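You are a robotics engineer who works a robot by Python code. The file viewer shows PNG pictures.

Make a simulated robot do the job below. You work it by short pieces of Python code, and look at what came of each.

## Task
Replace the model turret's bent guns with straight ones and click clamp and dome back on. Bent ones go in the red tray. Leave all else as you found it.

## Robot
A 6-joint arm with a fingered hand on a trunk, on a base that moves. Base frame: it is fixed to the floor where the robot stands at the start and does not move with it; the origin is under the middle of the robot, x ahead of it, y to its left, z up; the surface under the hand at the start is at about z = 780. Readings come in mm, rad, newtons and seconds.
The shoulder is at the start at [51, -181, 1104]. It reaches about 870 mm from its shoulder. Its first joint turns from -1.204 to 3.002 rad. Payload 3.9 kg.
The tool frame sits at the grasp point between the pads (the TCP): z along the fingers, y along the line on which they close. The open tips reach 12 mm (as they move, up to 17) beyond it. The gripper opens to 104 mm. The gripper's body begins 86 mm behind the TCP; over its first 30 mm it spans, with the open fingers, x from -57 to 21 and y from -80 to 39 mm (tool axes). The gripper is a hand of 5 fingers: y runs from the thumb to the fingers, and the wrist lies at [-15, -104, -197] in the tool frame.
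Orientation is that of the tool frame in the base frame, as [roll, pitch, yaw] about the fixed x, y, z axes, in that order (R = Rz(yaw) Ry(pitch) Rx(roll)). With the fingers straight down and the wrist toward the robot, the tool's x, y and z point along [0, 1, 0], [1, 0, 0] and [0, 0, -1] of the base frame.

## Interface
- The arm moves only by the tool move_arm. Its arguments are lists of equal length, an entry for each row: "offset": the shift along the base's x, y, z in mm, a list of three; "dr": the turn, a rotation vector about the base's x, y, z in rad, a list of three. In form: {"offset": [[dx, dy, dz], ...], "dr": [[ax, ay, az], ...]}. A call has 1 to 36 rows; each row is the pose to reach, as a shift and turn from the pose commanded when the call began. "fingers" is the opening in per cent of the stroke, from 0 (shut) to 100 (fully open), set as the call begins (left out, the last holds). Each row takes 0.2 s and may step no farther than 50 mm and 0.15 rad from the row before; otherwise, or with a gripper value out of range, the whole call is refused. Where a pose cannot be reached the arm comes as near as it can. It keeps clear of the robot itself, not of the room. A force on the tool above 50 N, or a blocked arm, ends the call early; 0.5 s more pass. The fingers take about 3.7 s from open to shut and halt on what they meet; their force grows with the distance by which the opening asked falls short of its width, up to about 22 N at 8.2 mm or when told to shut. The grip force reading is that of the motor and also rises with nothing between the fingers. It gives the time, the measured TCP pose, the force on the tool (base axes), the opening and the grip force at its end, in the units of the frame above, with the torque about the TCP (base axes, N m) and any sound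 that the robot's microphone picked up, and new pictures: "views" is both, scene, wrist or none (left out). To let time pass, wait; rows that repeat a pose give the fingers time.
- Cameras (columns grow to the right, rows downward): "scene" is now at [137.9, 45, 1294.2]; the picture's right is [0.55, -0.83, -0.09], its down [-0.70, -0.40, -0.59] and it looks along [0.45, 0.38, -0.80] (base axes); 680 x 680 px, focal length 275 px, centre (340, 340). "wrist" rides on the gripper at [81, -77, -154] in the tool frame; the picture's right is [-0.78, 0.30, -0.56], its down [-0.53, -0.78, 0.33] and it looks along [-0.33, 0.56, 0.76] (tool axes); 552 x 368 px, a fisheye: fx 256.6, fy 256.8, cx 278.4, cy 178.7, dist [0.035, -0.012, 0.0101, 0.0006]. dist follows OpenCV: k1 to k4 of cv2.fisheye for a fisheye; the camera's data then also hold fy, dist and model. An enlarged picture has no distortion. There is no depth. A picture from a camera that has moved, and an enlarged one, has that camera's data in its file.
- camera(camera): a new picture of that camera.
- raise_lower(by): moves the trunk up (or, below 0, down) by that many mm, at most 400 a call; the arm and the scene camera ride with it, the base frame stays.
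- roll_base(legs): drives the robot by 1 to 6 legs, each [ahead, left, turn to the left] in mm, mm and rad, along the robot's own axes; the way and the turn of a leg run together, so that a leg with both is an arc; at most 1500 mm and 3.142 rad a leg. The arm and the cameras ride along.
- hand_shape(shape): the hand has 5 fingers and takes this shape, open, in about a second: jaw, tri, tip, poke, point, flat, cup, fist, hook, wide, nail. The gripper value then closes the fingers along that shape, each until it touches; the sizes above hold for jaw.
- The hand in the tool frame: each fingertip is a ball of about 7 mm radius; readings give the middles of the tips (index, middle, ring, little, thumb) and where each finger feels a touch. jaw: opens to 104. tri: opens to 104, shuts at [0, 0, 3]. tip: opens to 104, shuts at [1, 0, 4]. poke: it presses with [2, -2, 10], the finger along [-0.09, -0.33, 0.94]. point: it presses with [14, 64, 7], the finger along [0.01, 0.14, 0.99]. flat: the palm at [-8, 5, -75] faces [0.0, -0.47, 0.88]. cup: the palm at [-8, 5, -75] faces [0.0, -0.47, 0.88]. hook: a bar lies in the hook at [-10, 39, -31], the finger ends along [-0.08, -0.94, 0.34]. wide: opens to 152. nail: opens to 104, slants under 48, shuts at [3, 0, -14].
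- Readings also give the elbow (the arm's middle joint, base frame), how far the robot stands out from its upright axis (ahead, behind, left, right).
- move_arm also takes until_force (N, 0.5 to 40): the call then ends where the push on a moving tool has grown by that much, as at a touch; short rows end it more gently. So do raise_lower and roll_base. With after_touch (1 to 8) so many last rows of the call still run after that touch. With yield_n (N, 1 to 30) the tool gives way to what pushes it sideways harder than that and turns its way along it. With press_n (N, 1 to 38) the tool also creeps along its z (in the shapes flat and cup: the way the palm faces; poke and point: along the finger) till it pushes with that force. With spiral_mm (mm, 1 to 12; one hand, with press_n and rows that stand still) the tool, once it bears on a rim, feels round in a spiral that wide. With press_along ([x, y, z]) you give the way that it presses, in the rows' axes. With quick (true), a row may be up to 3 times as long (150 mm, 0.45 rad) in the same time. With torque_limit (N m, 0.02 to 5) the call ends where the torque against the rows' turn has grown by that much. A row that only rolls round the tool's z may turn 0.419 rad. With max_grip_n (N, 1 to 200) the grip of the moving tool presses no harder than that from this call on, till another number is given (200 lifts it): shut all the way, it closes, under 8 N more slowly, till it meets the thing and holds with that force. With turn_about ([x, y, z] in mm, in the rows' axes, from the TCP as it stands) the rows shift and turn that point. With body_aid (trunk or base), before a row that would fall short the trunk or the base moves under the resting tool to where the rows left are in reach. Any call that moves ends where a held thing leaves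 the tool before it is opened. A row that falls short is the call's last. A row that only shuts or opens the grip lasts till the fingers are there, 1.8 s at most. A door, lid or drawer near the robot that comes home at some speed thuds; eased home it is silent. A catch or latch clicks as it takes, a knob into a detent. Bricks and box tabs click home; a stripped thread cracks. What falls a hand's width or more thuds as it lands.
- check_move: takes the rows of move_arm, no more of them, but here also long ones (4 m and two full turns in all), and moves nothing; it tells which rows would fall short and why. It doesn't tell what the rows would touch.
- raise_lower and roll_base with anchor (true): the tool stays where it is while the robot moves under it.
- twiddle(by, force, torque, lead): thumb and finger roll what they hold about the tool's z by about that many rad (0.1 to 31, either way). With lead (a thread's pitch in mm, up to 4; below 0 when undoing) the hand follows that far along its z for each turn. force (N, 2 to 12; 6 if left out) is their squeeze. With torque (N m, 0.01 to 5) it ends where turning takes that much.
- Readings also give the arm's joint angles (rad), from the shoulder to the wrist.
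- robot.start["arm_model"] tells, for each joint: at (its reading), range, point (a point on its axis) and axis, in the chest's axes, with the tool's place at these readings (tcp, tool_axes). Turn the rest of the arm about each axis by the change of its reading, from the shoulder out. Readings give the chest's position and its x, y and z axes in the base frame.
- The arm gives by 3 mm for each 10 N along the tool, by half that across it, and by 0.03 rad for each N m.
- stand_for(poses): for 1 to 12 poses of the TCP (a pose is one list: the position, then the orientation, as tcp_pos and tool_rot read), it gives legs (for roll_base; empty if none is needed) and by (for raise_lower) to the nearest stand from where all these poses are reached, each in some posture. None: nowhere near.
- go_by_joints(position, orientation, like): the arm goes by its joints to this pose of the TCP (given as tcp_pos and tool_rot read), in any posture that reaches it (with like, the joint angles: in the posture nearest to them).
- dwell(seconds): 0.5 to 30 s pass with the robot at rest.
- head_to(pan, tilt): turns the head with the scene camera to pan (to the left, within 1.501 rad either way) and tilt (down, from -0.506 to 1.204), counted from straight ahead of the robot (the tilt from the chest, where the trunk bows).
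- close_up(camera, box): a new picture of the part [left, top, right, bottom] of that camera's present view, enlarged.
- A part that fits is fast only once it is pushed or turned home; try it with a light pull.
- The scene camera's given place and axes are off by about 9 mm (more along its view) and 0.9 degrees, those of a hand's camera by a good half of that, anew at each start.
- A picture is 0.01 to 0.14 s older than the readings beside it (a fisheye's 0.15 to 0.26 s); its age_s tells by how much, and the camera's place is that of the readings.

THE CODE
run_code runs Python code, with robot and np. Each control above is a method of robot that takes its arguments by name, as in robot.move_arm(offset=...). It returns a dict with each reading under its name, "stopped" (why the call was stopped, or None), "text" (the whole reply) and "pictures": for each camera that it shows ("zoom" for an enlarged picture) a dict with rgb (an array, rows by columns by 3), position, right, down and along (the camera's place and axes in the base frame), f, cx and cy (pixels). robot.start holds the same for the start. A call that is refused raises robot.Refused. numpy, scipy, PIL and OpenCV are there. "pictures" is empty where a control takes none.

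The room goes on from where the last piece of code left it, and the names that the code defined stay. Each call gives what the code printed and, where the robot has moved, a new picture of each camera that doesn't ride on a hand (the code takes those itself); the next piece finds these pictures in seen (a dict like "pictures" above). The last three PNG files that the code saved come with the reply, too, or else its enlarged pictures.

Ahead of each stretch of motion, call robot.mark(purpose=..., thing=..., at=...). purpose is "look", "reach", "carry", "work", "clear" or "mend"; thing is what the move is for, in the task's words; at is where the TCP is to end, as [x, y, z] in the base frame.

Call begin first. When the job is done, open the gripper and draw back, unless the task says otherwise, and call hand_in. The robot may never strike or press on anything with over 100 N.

Request:
begin()

```text
The code runs in /workdir/runs/start0.
time: 0.0
tcp_pos: [569.3, -393.3, 937.5]
tool_rot: [-3.14, 0.0, 1.571]
wrist_force: [-0.2, 0.4, 0.1]
wrist_torque: [-0.01, 0.0, 0.01]
finger_gap: 104.0
grasp_force: 0.0
shape: jaw
fingertips: [[6.0, 58.1, 2.9], [-11.2, 58.9, 4.5], [-28.2, 58.8, 0.4], [-42.4, 56.9, -18.8], [-0.6, -59.1, 2.1]]
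joint angles: [0.843, 0.606, 0.0, 1.82, 0.625, -1.817, 0.143]
elbow: [245.1, -370.6, 912.7]
trunk travel left (down, up): [-215.0, 242.0]
robot x, y, heading: [0.3, 1.3, 0.004]
stands out: [645.0, 284.0, 284.0, 456.0]
chest position: [13.5, -4.3, 1108.7]
chest axes: [[0.9878, 0.0005, -0.1556], [0.0, 1.0, 0.0033], [0.1556, -0.0032, 0.9878]]
head pan, tilt: [0.586, 0.81]
at 0 s; pictures: scene
```

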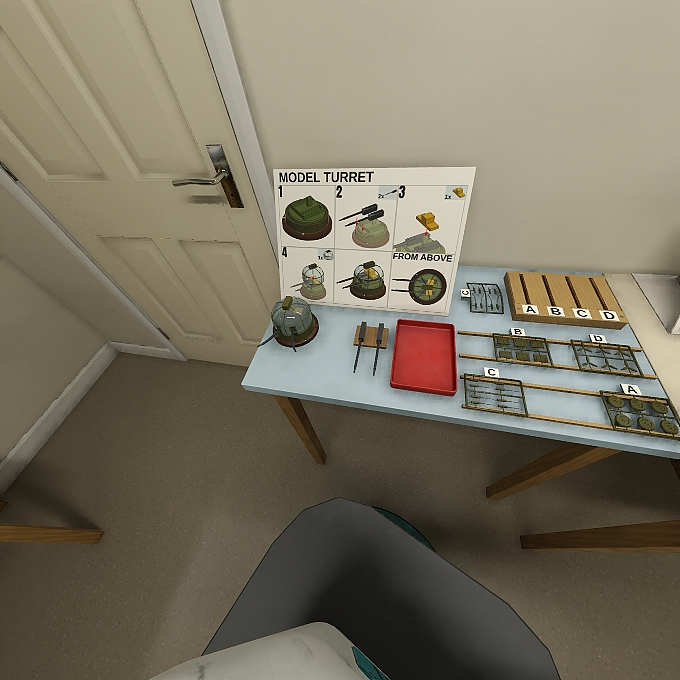

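```python
from PIL import Image
import json
print(robot.start.keys())
print(robot.start['arm_model'])
def save(p,name):
    Image.fromarray(p['rgb']).save(name)
def cu(cam,box,name):
    r=robot.close_up(camera=cam,box=box)
    p=r['pictures']['zoom']; save(p,name); return p
z1=cu('scene',[270,160,480,320],'z1.png')
z2=cu('scene',[250,280,340,370],'z2.png')
z3=cu('scene',[330,300,420,390],'z3.png')
print({k:v for k,v in z1.items() if k!='rgb'}, z1['rgb'].shape)
```

```text
dict_keys(['stopped', 'text', 'time', 'tcp_pos', 'tool_rot', 'wrist_force', 'wrist_torque', 'finger_gap', 'grasp_force', 'shape', 'fingertips', 'joint angles', 'elbow', 'trunk travel left (down, up)', 'robot x, y, heading', 'stands out', 'chest position', 'chest axes', 'head pan, tilt', 'pictures', 'arm_model'])
{'at': [0.84247, 0.60633, 0.0, 1.82003, 0.62535, -1.81671, 0.14347], 'range': [[-1.15192, 2.96706], [-0.40143, 2.56563], [0.0, 0.0], [0.03491, 2.51327], [-2.86234, 2.86234], [-2.00713, 2.00713], [-3.00197, 3.00197]], 'point': [[37.4, -108.0, 1.1], [37.3, -177.7, 1.4], [98.3, -234.5, -52.6], [260.4, -366.9, -156.2], [330.8, -369.6, -83.2], [438.3, -401.2, 100.5], [477.8, -401.4, 62.3]], 'axis': [[-0.0005, -1.0, 0.0032], [-0.6639, -0.0021, -0.7478], [0.0, 0.0, 0.0], [-0.4266, -0.8203, 0.381], [0.4919, 0.1431, 0.8588], [0.0983, -0.9892, 0.1085], [0.7193, -0.0047, -0.6947]], 'slides': [False, False, False, False, False, False, False], 'tcp': [572.3, -387.3, -78.1], 'tool_axes': [[0.001, 1.0, -0.0057], [0.9877, -0.0001, 0.1564], [0.1564, -0.0058, -0.9877]]}
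{'position': array([ 137.9,   45. , 1294.2]), 'right': array([ 0.5463, -0.8329, -0.0888]), 'down': array([-0.7034, -0.3987, -0.5884]), 'along': array([ 0.4547,  0.3839, -0.8037]), 'f': 891.0, 'cx': 226.7, 'cy': 663.8, 'age_s': 0.017} (680, 680, 3)
at 0 s; pictures: z1.png, z2.png, z3.png
```

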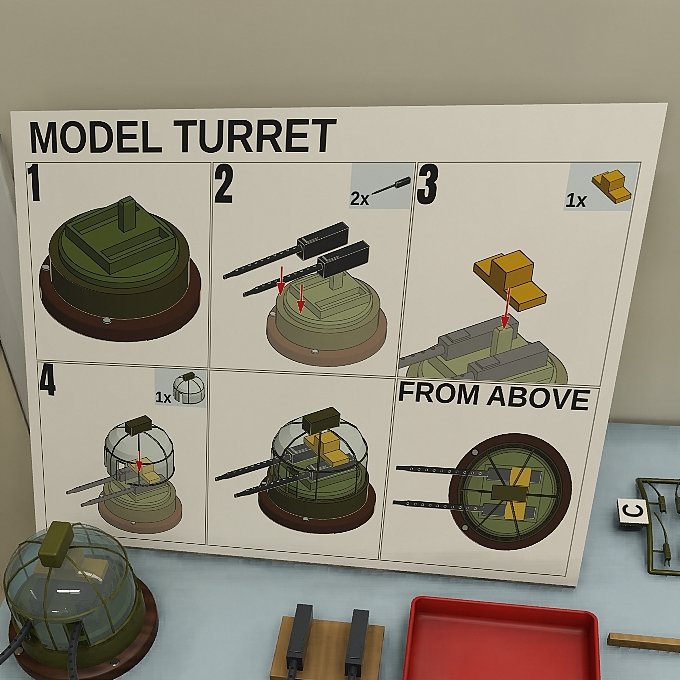

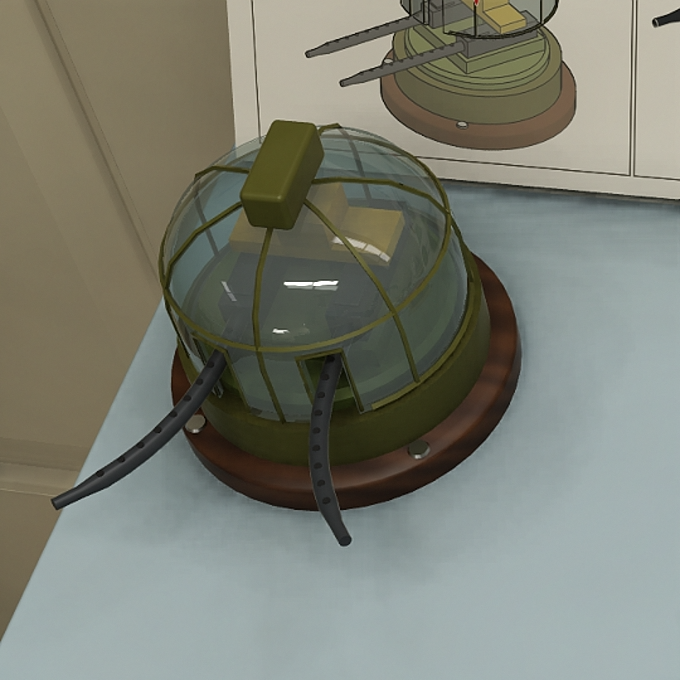

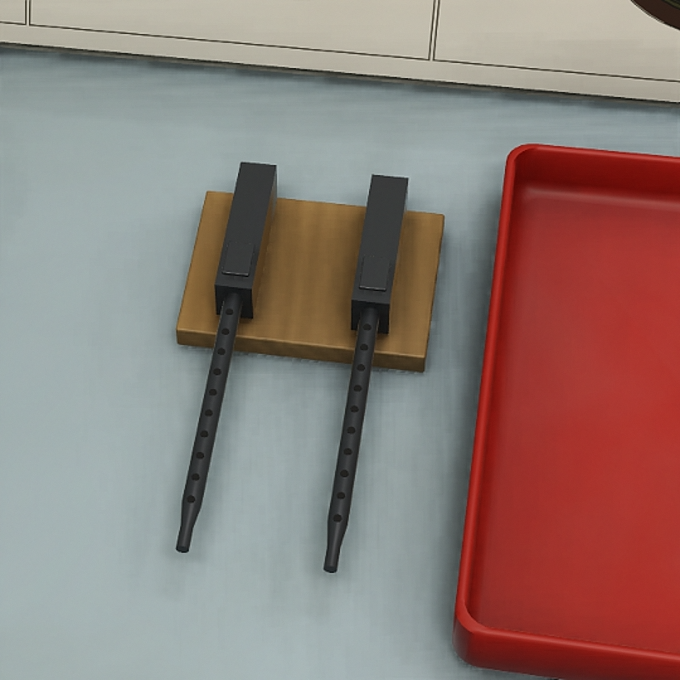

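```python
a=cu('scene',[275,182,340,247],'z1.png')
b=cu('scene',[333,185,400,252],'z2.png')
c=cu('scene',[392,185,470,263],'z3.png')
```

```text
at 0 s; pictures: z1.png, z2.png, z3.png
```

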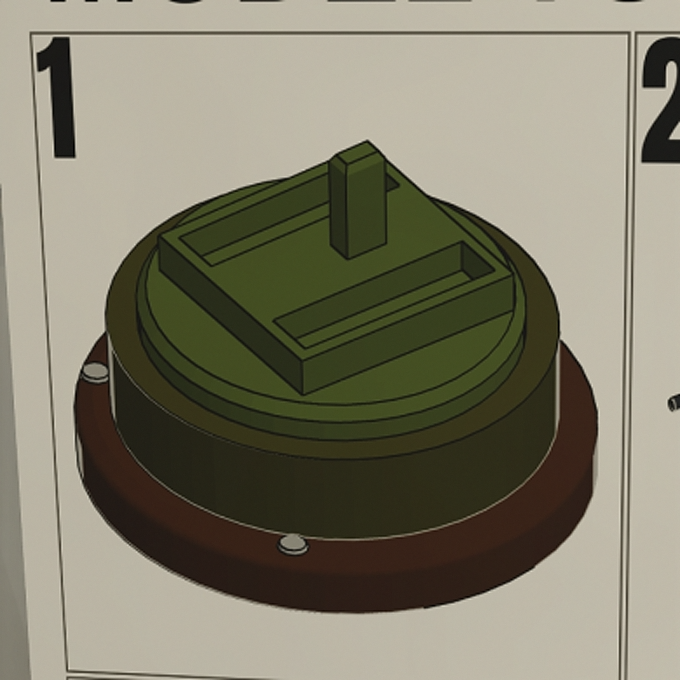

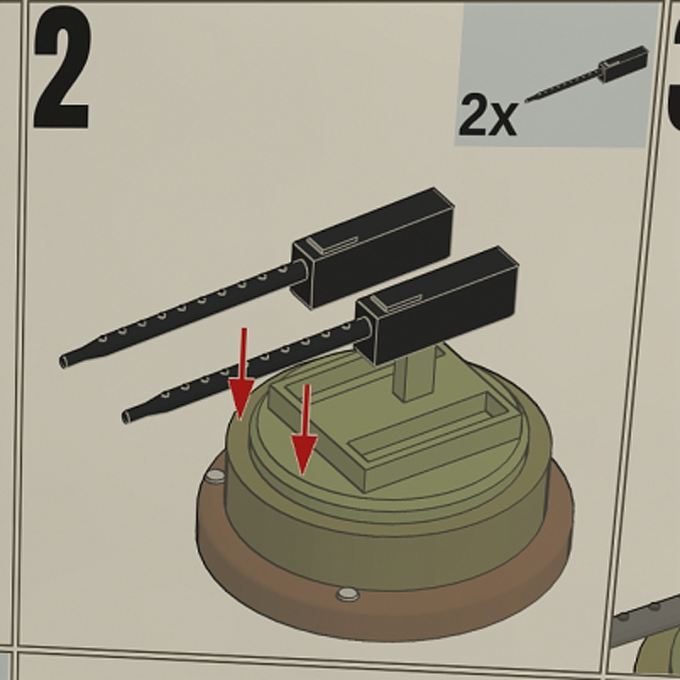

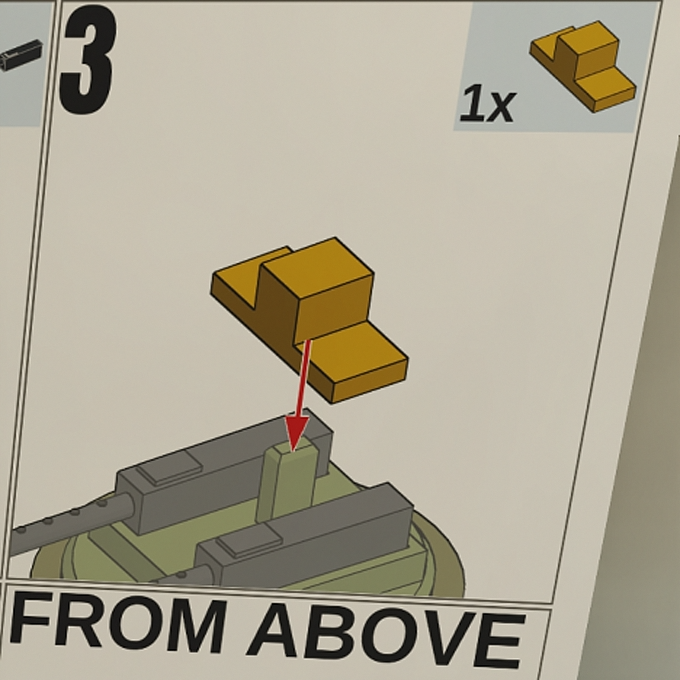

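```python
a=cu('scene',[280,245,340,305],'z1.png')
b=cu('scene',[333,250,393,310],'z2.png')
c=cu('scene',[388,252,456,320],'z3.png')
```

```text
at 0 s; pictures: z1.png, z2.png, z3.png
```

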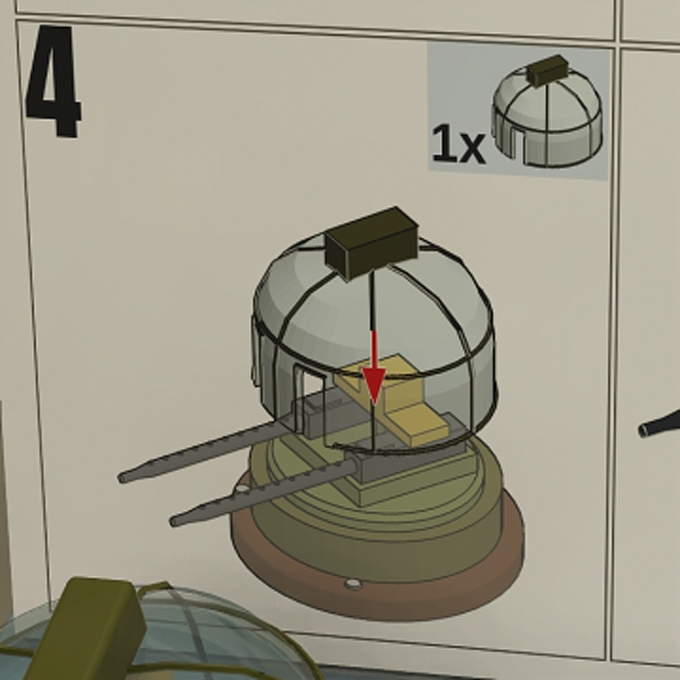

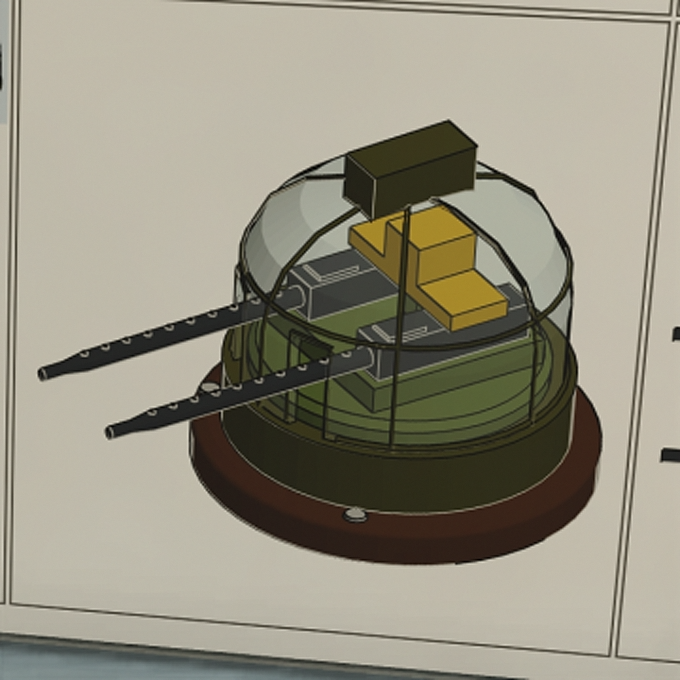

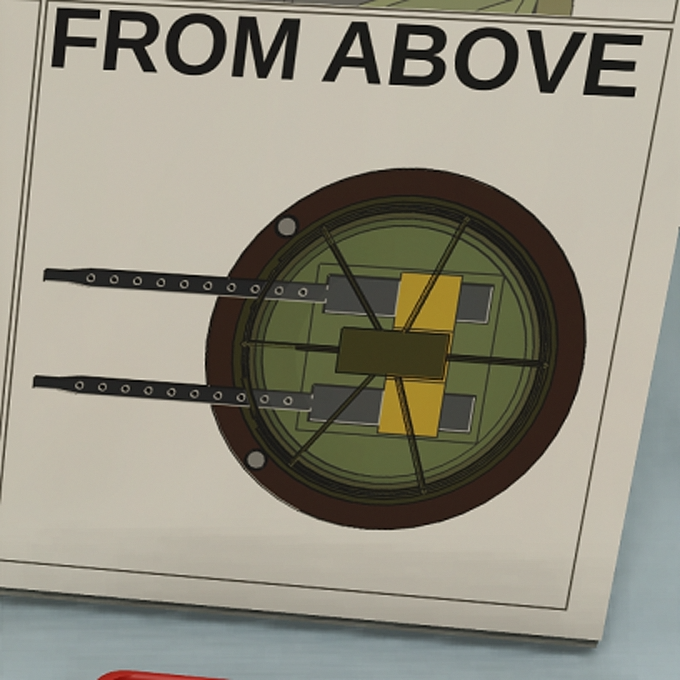

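```python
from scipy.spatial.transform import Rotation as Rot
np.set_printoptions(precision=3,suppress=True)
def ray(p,u,v):
    if 'dist' in p and p.get('dist') is not None:
        import cv2
        K=np.array([[p['f'],0,p['cx']],[0,p.get('fy',p['f']),p['cy']],[0,0,1.]])
        q=cv2.fisheye.undistortPoints(np.array([[[u,v]]],float),K,np.array(p['dist'],float))[0,0]
        x,y=q
    else:
        x=(u-p['cx'])/p['f']; y=(v-p['cy'])/p['f']
    d=np.array(p['along'])+x*np.array(p['right'])+y*np.array(p['down'])
    return np.array(p['position'],float), d/np.linalg.norm(d)
def bp(p,u,v,z):
    o,d=ray(p,u,v); return o+d*(z-o[2])/d[2]
def proj(p,X):
    X=np.array(X,float)-np.array(p['position'])
    c=np.array([X@p['right'],X@p['down'],X@p['along']])
    if 'dist' in p and p.get('dist') is not None:
        r=np.hypot(c[0],c[1]); th=np.arctan2(r,c[2]); k=p['dist']
        td=th*(1+k[0]*th**2+k[1]*th**4+k[2]*th**6+k[3]*th**8)
        return np.array([p['cx']+p['f']*td*c[0]/r,p['cy']+p.get('fy',p['f'])*td*c[1]/r])
    return np.array([p['cx']+p['f']*c[0]/c[2],p['cy']+p['f']*c[1]/c[2]])
S0=robot.start['pictures']['scene']
for n,(u,v) in dict(tblFL=(243,384),tblBL=(283,305),tblFR=(679,447),tblBR=(602,273),turret=(296,332),rest=(371,340),trayFL=(391,388),trayFR=(456,395),trayBL=(397,325),trayBR=(454,329),sheetL=(284,303),sheetR=(449,317)).items():
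    print(n,bp(S0,u,v,780))
T0=cu('scene',[250,280,340,370],'z2.png')
G0=cu('scene',[330,300,420,390],'z3.png')
for u,v in [(172,400),(520,365),(330,510)]: print(bp(T0,u,v,780))
r=robot.camera(camera='wrist'); W0=r['pictures']['wrist']; save(W0,'w.png'); print({k:v for k,v in W0.items() if k!='rgb'})
c=cu('scene',[440,250,680,490],'z1.png')
```

```text
tblFL [226.728 409.209 780.   ]
tblBL [449.838 484.397 780.   ]
tblFR [ 522.544 -313.953  780.   ]
tblBR [ 928.914 -170.334  780.   ]
turret [396.068 396.937 780.   ]
rest [464.124 228.308 780.   ]
trayFL [379.321 134.16  780.   ]
trayFR [429.879  19.868 780.   ]
trayBL [532.45 196.73 780.  ]
trayBR [584.22   79.499 780.   ]
sheetL [456.749 486.762 780.   ]
sheetR [613.141 101.864 780.   ]
[365.356 445.703 780.   ]
[432.701 354.725 780.   ]
[357.398 372.922 780.   ]
{'position': array([ 491.6, -312.2, 1092.1]), 'right': array([ 0.297, -0.777,  0.555]), 'down': array([-0.778, -0.534, -0.331]), 'along': array([ 0.553, -0.334, -0.763]), 'f': 256.6, 'cx': 278.4, 'cy': 178.7, 'fy': 256.8, 'dist': array([ 0.035, -0.012,  0.01 ,  0.001]), 'model': 'fisheye', 'age_s': 0.187}
at 0 s; pictures: z3.png, w.png, z1.png
```

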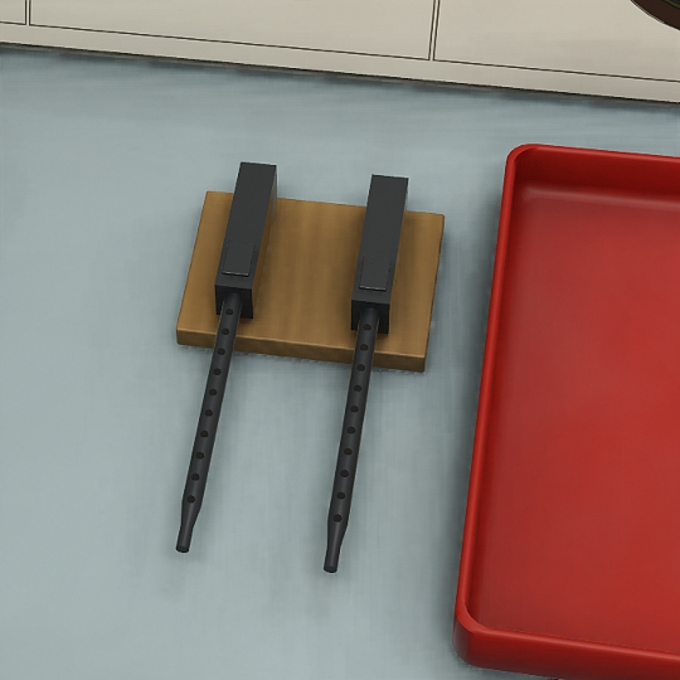

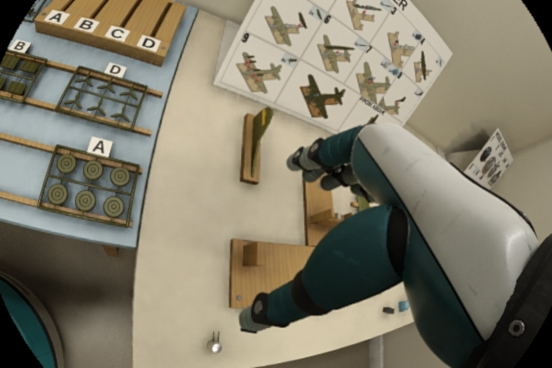

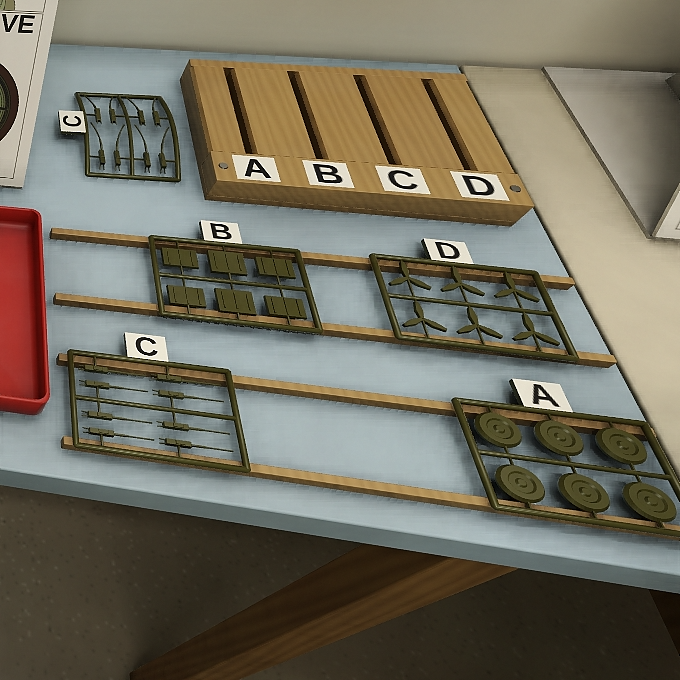

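```python
for n,(u,v) in dict(corner=(110,345),legL=(102,535),wallL=(0,485),legT=(322,463),leg2=(490,493),leg3=(522,542),door=(185,362)).items():
    print(n,bp(S0,u,v,0))
for z in (870,880,890):
    P=[bp(T0,u,v,z) for u,v in [(275,122),(318,125),(287,199),(243,194)]]
    print(z,np.mean(P,0),P[0]-P[3],P[1]-P[2],np.linalg.norm(P[0]-P[1]))
for pts in ([(241,163),(277,165),(252,289),(215,286)],[(372,175),(408,177),(390,304),(352,301)]):
    P=[bp(G0,u,v,805) for u,v in pts]
    d=P[0]-P[3]+P[1]-P[2]
    print(np.mean(P,0),np.linalg.norm(d)/2,np.arctan2(d[1],d[0]),np.linalg.norm(P[0]-P[1]))
AM=robot.start['arm_model']
def fk(q):
    R=np.eye(3); t=np.zeros(3); pts=[]
    for i in range(7):
        ax=np.array(AM['axis'][i]); p=np.array(AM['point'][i])
        pts.append(R@p+t)
        Ri=Rot.from_rotvec(ax*(q[i]-AM['at'][i])).as_matrix()
        t=R@(p-Ri@p)+t; R=R@Ri
    return R@np.array(AM['tcp'])+t, R@np.array(AM['tool_axes']).T, pts
from scipy.optimize import least_squares
C0=np.array(robot.start['chest position']); CA0=np.array(robot.start['chest axes']).T
def Rz(a): return Rot.from_rotvec([0,0,a]).as_matrix()
def Rtool(yaw): return Rot.from_euler('xyz',[np.pi,0,yaw]).as_matrix()
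idx=[0,1,3,4,5,6]
def ik(P,R,base,q0=None):
    Rb=Rz(base[2]); C=Rb@C0+np.array([base[0],base[1],0]); CA=Rb@CA0
    Pc=CA.T@(np.array(P)-C); Rc=CA.T@R
    q=np.array(AM['at'] if q0 is None else q0)
    def f(x):
        q[idx]=x; p,r,_=fk(q)
        return np.r_[p-Pc,200*Rot.from_matrix(r@Rc.T).as_rotvec()]
    rg=np.array(AM['range'])[idx]
    s=least_squares(f,q[idx].copy(),bounds=(rg[:,0],rg[:,1]))
    q[idx]=s.x
    return q.copy(),np.linalg.norm(s.fun),CA@fk(q)[2][3]+C,np.linalg.svd(s.jac)[1][-1]
nn=np.array([np.cos(.388),np.sin(.388),0]); tt=np.array([-nn[1],nn[0],0])
def NT(n,t,z): return nn*n+tt*t+np.array([0,0,z])
for bt,bn,h in [(0,0,.388),(0,0,.8),(150,0,.388),(150,0,.7),(220,0,.388),(220,0,.7),(300,0,.388)]:
    b=NT(bn,bt,0); print('base',bt,bn,h,b)
    for P in [NT(520,220,830),NT(520,220,960),NT(430,122,840),NT(505,15,800),NT(490,-85,800)]:
        print('  ',*ik(P,Rtool(np.pi+.388),[b[0],b[1],h]))
```

```text
corner [ 112.279 1920.721    0.   ]
legL [-446.123  974.727    0.   ]
wallL [-623.72  1595.505    0.   ]
legT [265.487 362.402   0.   ]
leg2 [ 534.54  -275.184    0.   ]
leg3 [ 437.557 -414.536    0.   ]
door [ 284.624 1372.197    0.   ]
870 [408.784 406.866 870.   ] [27.065 10.564  0.   ] [27.568 10.961  0.   ] 13.350970837203075
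880 [402.398 398.336 880.   ] [26.427 10.315  0.   ] [26.918 10.702  0.   ] 13.036237908461864
890 [396.012 389.805 890.   ] [25.789 10.066  0.   ] [26.268 10.444  0.   ] 12.721504979720699
[463.99  249.829 805.   ] 47.253886500599094 0.37103324186638015 10.975566670094837
[478.912 212.87  805.   ] 47.55578038765687 0.3778645968760776 10.742516744289441
base 0 0 0.388 [0. 0. 0.]
   [ 1.571 -0.401  0.     0.035  0.889 -1.419 -1.333] 98.31951468755626 [ 349.574   85.965 1086.42 ] 24.94621662457139
   [ 1.819 -0.401  0.     0.035  0.955 -1.589 -1.141] 102.73086923731772 [ 344.797   84.012 1162.115] 25.978233863802572
   [ 0.635 -0.401  0.     1.745  0.752 -2.007 -0.949] 101.67105856629676 [221.726  33.711 847.473] 86.36022394286329
   [ 0.703 -0.401  0.     1.657  0.36  -2.007 -1.163] 24.343122679703725 [237.399  40.117 859.374] 85.47206811272446
   [ 0.593  0.     0.     1.898  0.885 -2.007 -0.999] 35.62109757249866 [270.987 -85.972 816.874] 80.78402309860867
base 0 0 0.8 [0. 0. 0.]
   [ 0.821 -0.364  0.     1.615  0.257 -1.923 -0.845] 2.0947822637634273e-12 [230.768 145.617 879.154] 91.43326224351318
   [ 1.03  -0.368  0.     1.648  0.314 -2.007 -0.684] 35.59433815956201 [258.905 176.255 928.888] 87.82367757133427
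   [ 0.448 -0.121  0.     2.242  0.692 -2.007 -0.651] 42.55535105889074 [223.353  26.011 797.899] 53.71253263147427
   [ 0.49   0.304  0.     2.089  0.972 -1.921 -0.624] 1.676127243818365e-13 [328.967 -64.522 815.417] 65.67317734364497
   [ 0.209  0.967  0.     2.186  1.451 -1.413 -0.579] 2.172218578859835e-13 [ 389.22  -251.553  917.804] 42.52310799180738
base 150 0 0.388 [-56.751 138.85    0.   ]
   [ 0.864 -0.401  0.     1.469  0.491 -2.007 -1.057] 33.954078273288616 [214.719 192.892 892.118] 94.01721430736994
   [ 1.075 -0.401  0.     1.478  0.616 -2.007 -0.833] 69.25290441078445 [251.258 207.826 943.254] 95.20356057130404
   [ 0.464 -0.016  0.     2.186  1.064 -2.007 -0.79 ] 66.37000183995988 [176.67   43.515 797.716] 65.1607920704438
   [ 0.642  0.143  0.     1.838  1.    -2.007 -1.002] 25.331286271925865 [243.383  13.914 828.409] 85.96127928348746
   [ 0.638  0.433  0.     1.809  1.244 -2.007 -1.02 ] 7.009955312657456 [265.24  -76.257 851.679] 82.17367611342202
base 150 0 0.7 [-56.751 138.85    0.   ]
   [ 0.672 -0.063  0.     1.905  0.679 -2.007 -0.79 ] 19.121327294224272 [230.751 170.198 831.562] 76.45721615305068
   [ 0.855  0.159  0.     2.029  1.138 -2.007 -0.416] 50.436086174287 [311.7   142.595 873.36 ] 77.88444578252575
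   [ 0.419  0.358  0.     2.378  1.153 -2.007 -0.443] 2.2736376771248485 [258.053  14.633 812.397] 45.980296203132816
   [ 0.361  0.821  0.     2.046  1.439 -1.62  -0.728] 1.2869992107947717e-13 [ 313.011 -104.326  889.138] 56.420550890084066
   [-0.101  1.606  0.     1.953  2.101 -0.957 -1.123] 1.0451537212338954e-13 [ 336.65  -200.145 1107.402] 9.029068185440657
base 220 0 0.388 [-83.234 203.647   0.   ]
   [ 0.766 -0.361  0.     1.653  0.411 -2.007 -1.115] 35.023104037326135 [175.5   239.051 867.462] 86.98592699383642
   [ 0.921 -0.124  0.     1.808  1.012 -2.007 -0.698] 78.11226944975218 [247.788 186.658 888.041] 94.02446597553767
   [ 0.489  0.224  0.     2.221  1.24  -2.007 -0.712] 40.15311909674912 [184.515  37.024 808.773] 63.92364382049018
   [ 0.663  0.335  0.     1.789  1.156 -2.007 -1.025] 13.490691134538327 [238.712  21.118 845.328] 85.9290280865741
   [ 0.678  0.582  0.     1.665  1.34  -2.006 -1.136] 1.9141780258893208e-13 [253.357 -52.05  879.447] 77.63833915023865
base 220 0 0.7 [-83.234 203.647   0.   ]
   [ 0.623  0.203  0.     2.003  0.962 -2.007 -0.684] 8.674977111633188 [248.162 157.671 828.127] 71.93301103095779
   [ 0.839  0.398  0.     2.094  1.339 -2.007 -0.353] 29.513952043147864 [320.673 138.152 886.402] 71.39133239047123
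   [ 0.235  0.994  0.     2.385  1.51  -1.461 -0.451] 2.0928539533982256e-13 [285.378 -86.595 926.34 ] 33.111488006395966
   [ 0.196  1.185  0.     1.967  1.727 -1.342 -0.898] 6.945175932205391e-13 [ 297.058 -114.807  980.437] 37.19089191197155
   [-0.224  1.74   0.     1.694  2.405 -1.036 -1.467] 12.165599334436989 [ 319.868 -121.279 1144.373] 0.00024468907635340545
base 300 0 0.388 [-113.501  277.7      0.   ]
   [ 0.716 -0.015  0.     1.793  0.879 -2.007 -0.982] 39.12107300782379 [186.878 209.273 839.613] 88.46730221192026
   [ 0.888  0.168  0.     1.935  1.297 -2.007 -0.614] 63.88255545584241 [245.924 168.052 881.416] 90.54969315800622
   [ 0.53   0.449  0.     2.164  1.381 -2.007 -0.725] 11.863584474798532 [183.528  47.173 837.38 ] 65.30397258368515
   [ 0.706  0.514  0.     1.651  1.276 -2.007 -1.132] 4.241060416401093 [227.101  44.679 873.896] 80.72040636502808
   [ 0.739  0.712  0.     1.448  1.388 -2.007 -1.326] 0.37582687331769965 [235.139  -9.856 911.275] 66.92173680813526
at 0 s; pictures: none, as the robot has not moved
```

```python
yaw0=np.pi+.375
Ps=[NT(520,220,825),NT(520,220,950),NT(430,122,835),NT(430,122,930),NT(505,15,795),NT(505,15,900),NT(490,-85,795),NT(490,-85,860)]
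print(robot.stand_for(poses=[list(map(float,P))+[3.1416,0,float(yaw0-2*np.pi)] for P in Ps])['text'])
res=[]
rg=np.array(AM['range'])
for dz in (0,80,160,230):
  for bt in (100,170,240,310,380):
    for bn in (-80,-30,20):
      for h in (.388,.6,.8,1.0,1.2):
        b=NT(bn,bt,0); e=0;m=9;sv=999;ez=9999
        for P in Ps:
            q,er,el,s=ik(P-np.array([0,0,dz]),Rtool(yaw0),[b[0],b[1],h])
            e=max(e,er); m=min(m,np.min(np.minimum(q-rg[:,0],rg[:,1]-q)[idx])); sv=min(sv,s); ez=min(ez,el[2]+dz)
            if e>1:break
        if e<1: res.append((round(m,2),round(sv),round(ez),dz,bt,bn,h))
res.sort(reverse=True)
for x in res[:50]: print(x)
```

```text
legs: [[0.0, 300.0, 0.0], [0.0, 0.0, 0.524]]
by: 100.0
(np.float64(0.45), 39, 1051, 230, 170, -80, 1.0)
(np.float64(0.43), 3, 1048, 230, 310, -30, 0.8)
(np.float64(0.39), 48, 1038, 230, 100, -80, 1.0)
(np.float64(0.31), 21, 1058, 230, 240, -80, 0.8)
(np.float64(0.3), 47, 1033, 230, 240, -30, 0.8)
(np.float64(0.3), 26, 1028, 230, 100, -30, 1.0)
(np.float64(0.29), 50, 1029, 230, 170, -80, 0.8)
(np.float64(0.27), 65, 1017, 230, 100, -80, 0.8)
(np.float64(0.27), 0, 1003, 160, 310, -80, 0.8)
(np.float64(0.24), 69, 1006, 230, 100, -30, 0.8)
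(np.float64(0.24), 57, 1024, 230, 170, -30, 0.8)
(np.float64(0.23), 25, 1019, 230, 240, 20, 0.8)
(np.float64(0.19), 57, 1002, 230, 100, 20, 0.8)
(np.float64(0.19), 42, 1014, 230, 170, 20, 0.8)
(np.float64(0.19), 9, 969, 160, 240, -30, 0.8)
(np.float64(0.18), 43, 990, 160, 240, -80, 0.8)
(np.float64(0.16), 4, 1034, 230, 170, -30, 1.0)
(np.float64(0.15), 52, 971, 160, 170, -80, 0.8)
(np.float64(0.15), 47, 1019, 230, 240, -30, 0.6)
(np.float64(0.15), 44, 1023, 230, 310, 20, 0.6)
(np.float64(0.15), 37, 1025, 230, 170, -80, 0.6)
(np.float64(0.15), 27, 1031, 230, 100, -80, 0.6)
(np.float64(0.13), 63, 951, 160, 100, -80, 0.8)
(np.float64(0.12), 67, 1010, 230, 170, -30, 0.6)
(np.float64(0.12), 0, 984, 160, 100, -80, 1.0)
(np.float64(0.09), 49, 939, 160, 100, -30, 0.8)
(np.float64(0.09), 31, 965, 160, 170, -30, 0.8)
(np.float64(0.08), 77, 1017, 230, 100, -30, 0.6)
(np.float64(0.08), 61, 1017, 230, 240, 20, 0.6)
(np.float64(0.08), 61, 1002, 230, 170, 20, 0.6)
(np.float64(0.08), 43, 967, 160, 240, -80, 0.6)
(np.float64(0.05), 26, 924, 80, 240, -80, 0.8)
(np.float64(0.04), 42, 977, 160, 310, -30, 0.6)
(np.float64(0.04), 28, 957, 160, 310, 20, 0.6)
(np.float64(0.02), 13, 926, 80, 380, -30, 0.6)
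(np.float64(0.01), 63, 958, 160, 170, -80, 0.6)
(np.float64(0.01), 30, 1014, 230, 310, 20, 0.388)
(np.float64(0.01), 21, 1021, 230, 240, -30, 0.388)
(np.float64(0.01), 17, 932, 160, 100, 20, 0.8)
(np.float64(0.0), 64, 1012, 230, 100, 20, 0.6)
(np.float64(0.0), 61, 958, 160, 240, -30, 0.6)
(np.float64(0.0), 54, 1029, 230, 170, -30, 0.388)
(np.float64(0.0), 35, 916, 80, 170, -80, 0.8)
at 0 s; pictures: scene
```

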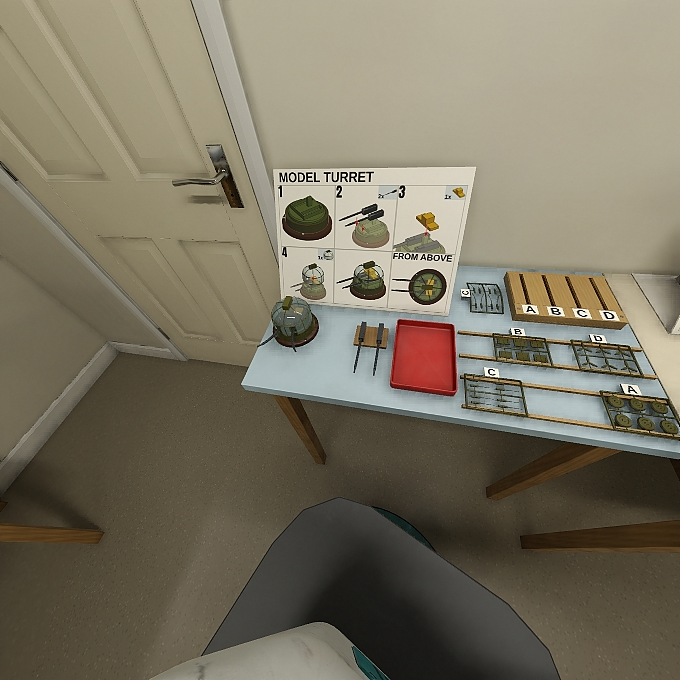

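```python
TR0=cu('scene',[370,300,480,410],'z1.png')
import os
for f in ('z1.png','z2.png','z3.png','w.png'):
    if os.path.exists(f): os.remove(f)
robot.mark(purpose='reach',thing='dome',at=[569,-393,1157])
r=robot.raise_lower(by=220); print(r['text']); last=r
```

```text
time: 3.3
tcp_pos: [569.8, -392.8, 1155.9]
tool_rot: [3.14, -0.001, 1.57]
wrist_force: [-0.2, -0.7, -0.5]
wrist_torque: [-0.02, 0.0, -0.04]
finger_gap: 104.0
grasp_force: 0.1
shape: jaw
fingertips: [[6.0, 58.1, 2.9], [-11.2, 58.9, 4.5], [-28.2, 58.8, 0.4], [-42.4, 56.9, -18.8], [-0.6, -59.1, 2.1]]
joint angles: [0.791, 0.489, 0.0, 1.627, 0.494, -1.759, 0.026]
elbow: [239.8, -335.1, 1145.7]
trunk travel left (down, up): [-435.0, 22.0]
robot x, y, heading: [0.3, 1.3, 0.004]
stands out: [646.0, 284.0, 284.0, 456.0]
chest position: [-27.5, -4.1, 1332.5]
chest axes: [[1.0, 0.0, -0.0035], [0.0, 1.0, 0.0033], [0.0035, -0.0033, 1.0]]
head pan, tilt: [0.586, 0.81]
at 3 s; pictures: scene, 017_zoom.png
```

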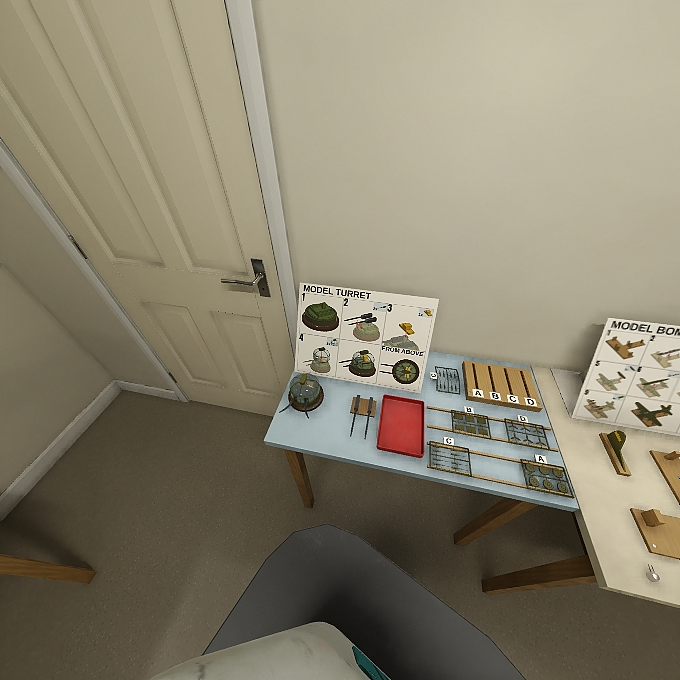

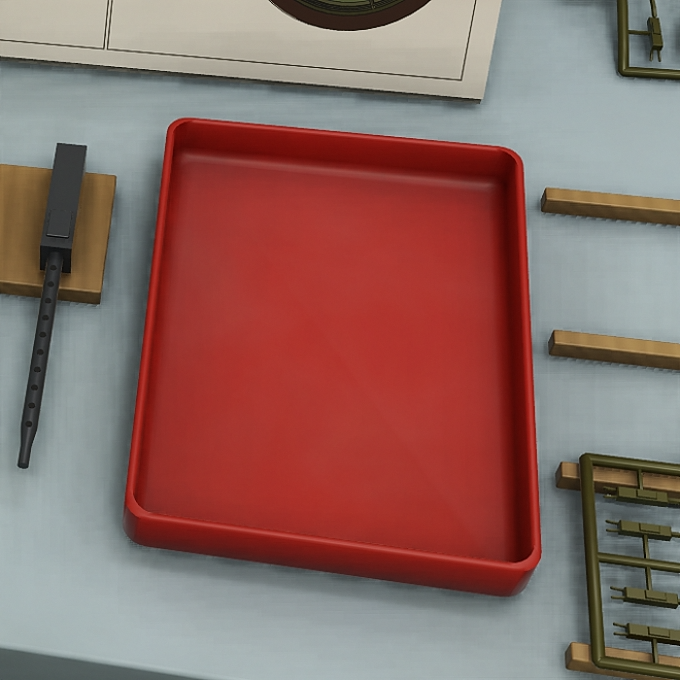

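```python
S1=seen['scene']; print({k:v for k,v in S1.items() if k!='rgb'})
T1=cu('scene',[272,362,332,422],'z1.png'); G1=cu('scene',[335,385,395,445],'z2.png')
C0=Rz(-.004)@(np.array(last['chest position'])-[.3,1.3,0]); CA0=Rz(-.004)@np.array(last['chest axes']).T
res=[]
for bt in (0,60,120,180,240,300):
    for bn in (-60,-20,20,50):
      for h in (.5,.65,.8,.95,1.1):
        b=NT(bn,bt,0); e=0;m=9;sv=999;ez=9999
        for P in Ps:
            q,er,el,s=ik(P,Rtool(yaw0),[b[0],b[1],h])
            e=max(e,er); m=min(m,np.min(np.minimum(q-rg[:,0],rg[:,1]-q)[idx])); sv=min(sv,s); ez=min(ez,el[2])
            if e>1:break
        if e<1: res.append((round(float(m),2),round(sv),round(ez),bt,bn,h))
res.sort(reverse=True)
for x in res[:50]: print(x)
```

```text
{'position': array([  67.3,   44.2, 1533.4]), 'right': array([ 0.553, -0.833, -0.005]), 'down': array([-0.606, -0.398, -0.689]), 'along': array([ 0.572,  0.384, -0.725]), 'f': 275.2, 'cx': 340.0, 'cy': 340.0, 'age_s': 0.043}
(0.45, 47, 1030, 60, -60, 1.1)
(0.45, 33, 1054, 120, -60, 1.1)
(0.44, 62, 1019, 0, -60, 1.1)
(0.44, 29, 1060, 240, -60, 0.95)
(0.4, 55, 1009, 0, -20, 1.1)
(0.4, 4, 1045, 240, -20, 0.95)
(0.38, 47, 1055, 180, -60, 0.95)
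(0.38, 28, 1023, 60, -20, 1.1)
(0.38, 15, 1036, 300, 20, 0.8)
(0.37, 58, 1029, 120, -60, 0.95)
(0.37, 41, 1037, 180, -20, 0.95)
(0.36, 61, 1019, 60, -60, 0.95)
(0.35, 44, 1003, 0, 20, 1.1)
(0.35, 12, 1049, 300, -20, 0.8)
(0.33, 65, 1009, 60, -20, 0.95)
(0.33, 51, 1022, 120, -20, 0.95)
(0.33, 30, 1023, 0, -60, 0.95)
(0.31, 42, 1030, 180, -60, 0.8)
(0.3, 35, 1001, 0, 50, 1.1)
(0.3, 7, 1049, 240, -60, 0.8)
(0.29, 56, 1003, 60, 20, 0.95)
(0.29, 35, 1018, 120, 20, 0.95)
(0.28, 70, 1012, 0, -20, 0.95)
(0.28, 55, 1022, 120, -60, 0.8)
(0.28, 45, 1044, 240, -20, 0.8)
(0.27, 47, 1026, 240, 20, 0.8)
(0.26, 71, 1011, 120, -20, 0.8)
(0.26, 59, 1022, 180, -20, 0.8)
(0.25, 47, 1001, 60, 50, 0.95)
(0.25, 27, 1026, 60, -60, 0.8)
(0.25, 21, 1023, 180, 20, 0.95)
(0.24, 71, 1006, 0, 20, 0.95)
(0.24, 38, 1017, 240, 50, 0.8)
(0.23, 66, 1004, 120, 20, 0.8)
(0.22, 56, 1019, 180, 20, 0.8)
(0.21, 69, 1014, 60, -20, 0.8)
(0.2, 35, 1025, 240, -20, 0.65)
(0.2, 21, 1029, 180, -60, 0.65)
(0.2, 16, 1014, 120, 50, 0.95)
(0.19, 59, 1002, 120, 50, 0.8)
(0.19, 47, 1016, 180, 50, 0.8)
(0.19, 5, 1032, 120, -60, 0.65)
(0.18, 56, 1015, 180, -20, 0.65)
(0.18, 49, 1023, 300, 50, 0.65)
(0.18, 35, 1035, 300, 20, 0.65)
(0.17, 65, 1006, 0, 50, 0.95)
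(0.16, 71, 1007, 60, 20, 0.8)
(0.16, 70, 1007, 180, 20, 0.65)
(0.16, 8, 1017, 60, 20, 1.1)
(0.15, 56, 1020, 240, 20, 0.65)
at 3 s; pictures: z1.png, z2.png
```

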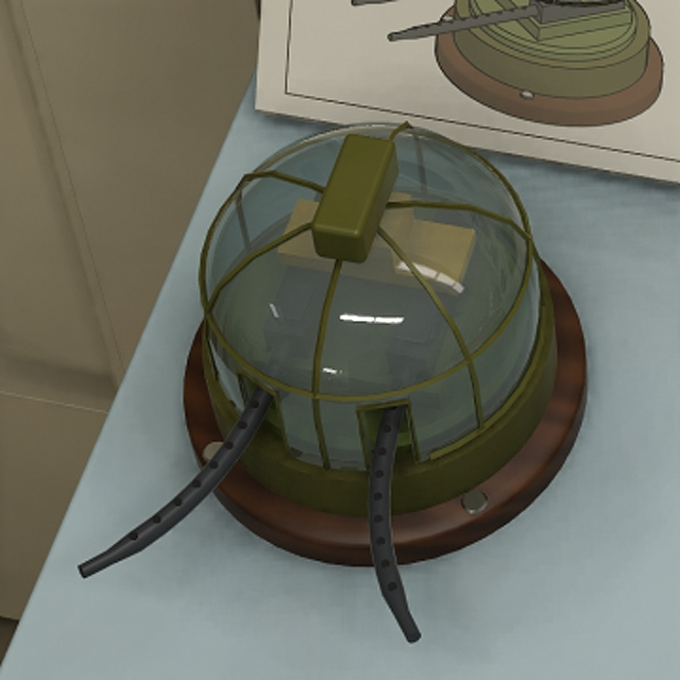

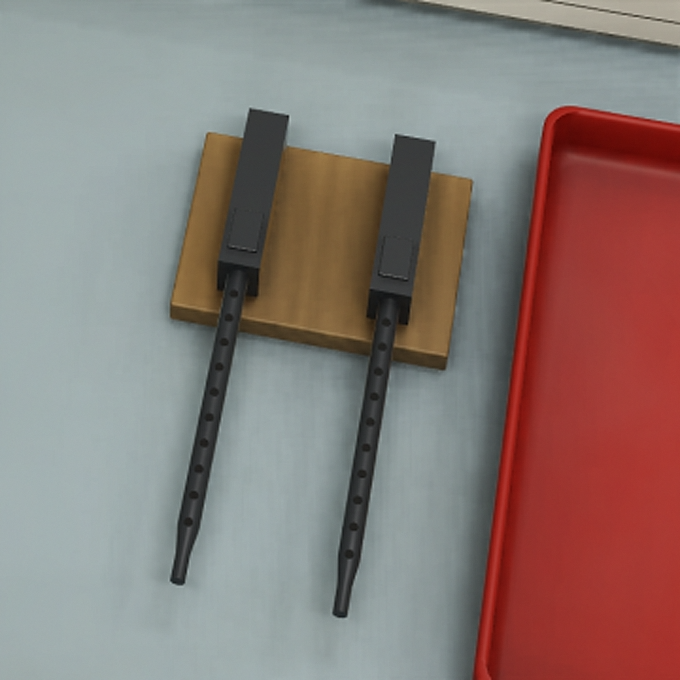

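```python
def pose(r): return np.array(r['tcp_pos'],float), Rot.from_euler('xyz',r['tool_rot']).as_matrix()
def brief(r,extra=()):
    p,R=pose(r)
    print('t',r['time'],'tcp',p,'nt',np.round([p@nn,p@tt],1),'rot',r['tool_rot'],'F',r['wrist_force'],'T',r['wrist_torque'],'gap',r['finger_gap'],'grip',r['grasp_force'],'stop',r['stopped'])
    known=('time','tcp_pos','tool_rot','wrist_force','wrist_torque','finger_gap','grasp_force','shape','joint angles','elbow','trunk travel','robot x','stands out','chest','head pan')
    for l in r['text'].split('\n'):
        if not l.startswith(known) or l.startswith(tuple(extra)) and extra: print('   ',l)
def path_rows(p0,R0,wps,R1=None,v=40,w=0.13,rad=25,rot_span=(0,1)):
    pts=[np.array(p0,float)]+[np.array(x,float) for x in wps]
    dense=[pts[0]]
    for i in range(1,len(pts)-1):
        a,b,c=pts[i-1],pts[i],pts[i+1]
        r1=min(rad,np.linalg.norm(b-a)*.5); r2=min(rad,np.linalg.norm(c-b)*.5)
        s=b+(a-b)/np.linalg.norm(a-b)*r1; e=b+(c-b)/np.linalg.norm(c-b)*r2
        for u in np.linspace(0,1,12): dense.append((1-u)**2*s+2*u*(1-u)*b+u*u*e)
    dense.append(pts[-1]); dense=np.array(dense)
    S=np.r_[0,np.cumsum(np.linalg.norm(np.diff(dense,axis=0),axis=1))]; L=S[-1]
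    rv=np.zeros(3) if R1 is None else Rot.from_matrix(R1@R0.T).as_rotvec()
    n=max(1,int(np.ceil(max(L/v,np.linalg.norm(rv)/w/(rot_span[1]-rot_span[0])))))
    wts=np.array([1.]) if n==1 and L<v*.5 else np.r_[.5,np.ones(n-1),.5] if n<3 else np.r_[.35,.7,np.ones(n-2),.65,.3]
    f=np.cumsum(wts)/wts.sum()
    off=[[float(np.interp(x*L,S,dense[:,k])-p0[k]) for k in range(3)] for x in f]
    dr=[list(map(float,rv*np.clip((x-rot_span[0])/(rot_span[1]-rot_span[0]),0,1))) for x in f]
    return off,dr
def go(wps,R1=None,v=40,w=.13,rad=25,rot_span=(0,1),hold=0,**kw):
    global last
    p0,R0=pose(last)
    off,dr=path_rows(p0,R0,wps,R1,v,w,rad,rot_span)
    off+=[off[-1]]*hold; dr+=[dr[-1]]*hold
    last=robot.move_arm(offset=off,dr=dr,**kw); brief(last); return last
def rel(offs,**kw):
    global last
    last=robot.move_arm(offset=[list(map(float,o)) for o in offs],dr=[[0,0,0]]*len(offs),**kw); brief(last); return last
def mark(purpose,thing,at): robot.mark(purpose=purpose,thing=thing,at=[float(x) for x in at])
def clean():
    for f in os.listdir('.'):
        if f.endswith('.png') and f[0] in 'zw': os.remove(f)
clean()
mark('reach','dome',[406,328,1080])
go([[452,-214,1080]],Rtool(yaw0-.866),fingers=40)
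# one arc leg: straight chord (-49,119) with a turn of 0.866
th=.866; ch=Rz(-.004)@np.array([-49.3,118.7,0])
leg=Rz(-th/2)@ch*(th/2)/np.sin(th/2)
print(leg)
last=robot.roll_base(legs=[[float(leg[0]),float(leg[1]),th]]); print(last['text'])
```

```text
t 6.7 tcp [ 449.4 -214.4 1081.8] nt [ 334.9 -368.5] rot [3.141, 0.002, 2.648] F [-0.1, -0.2, -1.0] T [-0.02, 0.02, -0.01] gap 41.4 grip 0.1 stop None
    fingertips: [[6.2, 28.0, 3.6], [-11.2, 27.7, 5.1], [-27.5, 28.7, -0.2], [-41.2, 31.3, -11.7], [0.2, -29.4, 2.6]]
    joints allow a turn about the tool's z of: [1.222, -0.175]
[  5.747 132.512   0.   ]
time: 9.5
tcp_pos: [400.5, 332.9, 1083.0]
tool_rot: [-3.142, 0.0, -2.75]
wrist_force: [0.1, -0.4, 0.2]
wrist_torque: [0.02, 0.03, -0.02]
finger_gap: 41.4
grasp_force: 0.1
shape: jaw
fingertips: [[6.2, 28.0, 3.6], [-11.2, 27.7, 5.1], [-27.5, 28.7, -0.2], [-41.2, 31.3, -11.7], [0.2, -29.4, 2.6]]
joint angles: [0.471, 0.407, 0.0, 2.072, 1.073, -1.946, -0.476]
elbow: [300.2, 57.3, 1073.5]
trunk travel left (down, up): [-434.0, 23.0]
robot x, y, heading: [-53.8, 122.5, 0.89]
stands out: [519.0, 320.0, 287.0, 382.0]
chest position: [-66.9, 97.1, 1331.9]
chest axes: [[0.6338, 0.7735, -0.0026], [-0.7735, 0.6338, 0.0033], [0.0042, -0.0001, 1.0]]
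head pan, tilt: [0.586, 0.81]
at 10 s; pictures: scene
```

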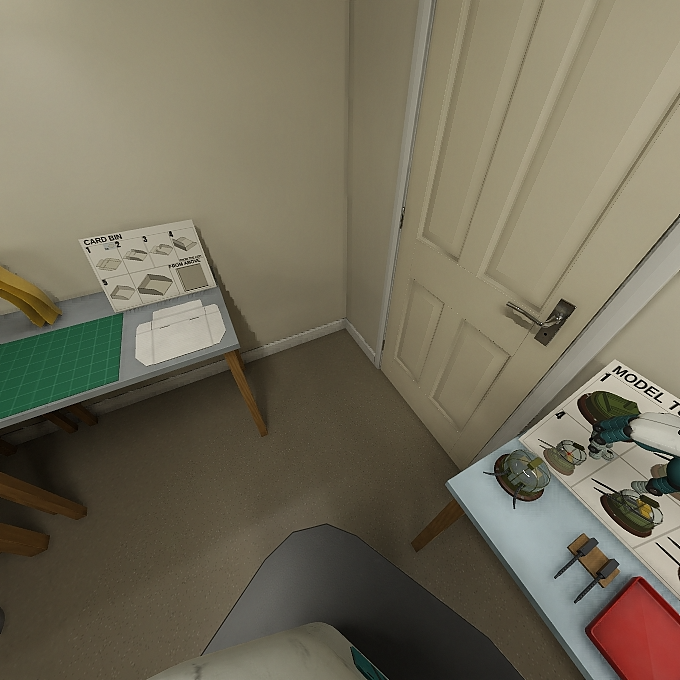

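```python
S2=seen['scene']
def zoom(cam,X,half,name=None):
    p=robot.camera(camera=cam)['pictures'][cam]
    u,v=proj(p,X); H,W=p['rgb'].shape[:2]
    hw=half*W/H
    u=np.clip(u,hw,W-hw); v=np.clip(v,half,H-half)
    z=robot.close_up(camera=cam,box=[int(round(u-hw)),int(round(v-half)),int(round(u+hw)),int(round(v+half))])['pictures']['zoom']
    z['tcp'],z['R']=pose(last); p['tcp'],p['R']=pose(last); z['full']=p
    if name: save(z,name)
    return z
T2=zoom('scene',[390,395,830],42)
G2=zoom('scene',[440,220,800],48)
mark('look','turret',last['tcp_pos'])
last=robot.head_to(pan=-0.5,tilt=1.0)
T3=zoom('scene',[390,395,830],30,'z1.png')
G3=zoom('scene',[440,220,800],30)
WT3=zoom('wrist',[398,398,840],80,'z2.png'); save(WT3['full'],'w.png')
print(WT3['rgb'].shape,{k:v for k,v in WT3.items() if k not in('rgb','full')})
```

```text
(552, 552, 3) {'position': array([ 354.5,  232.8, 1235.8]), 'right': array([0.603, 0.572, 0.557]), 'down': array([ 0.792, -0.512, -0.332]), 'along': array([ 0.095,  0.641, -0.761]), 'f': 470.3, 'cx': 431.3, 'cy': 154.7, 'age_s': 0.181, 'tcp': array([ 398.9,  334.8, 1082.6]), 'R': array([[-0.924, -0.382, -0.   ],
       [-0.382,  0.924,  0.   ],
       [ 0.   ,  0.   , -1.   ]])}
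at 11 s; pictures: scene, z1.png, z2.png, w.png
```

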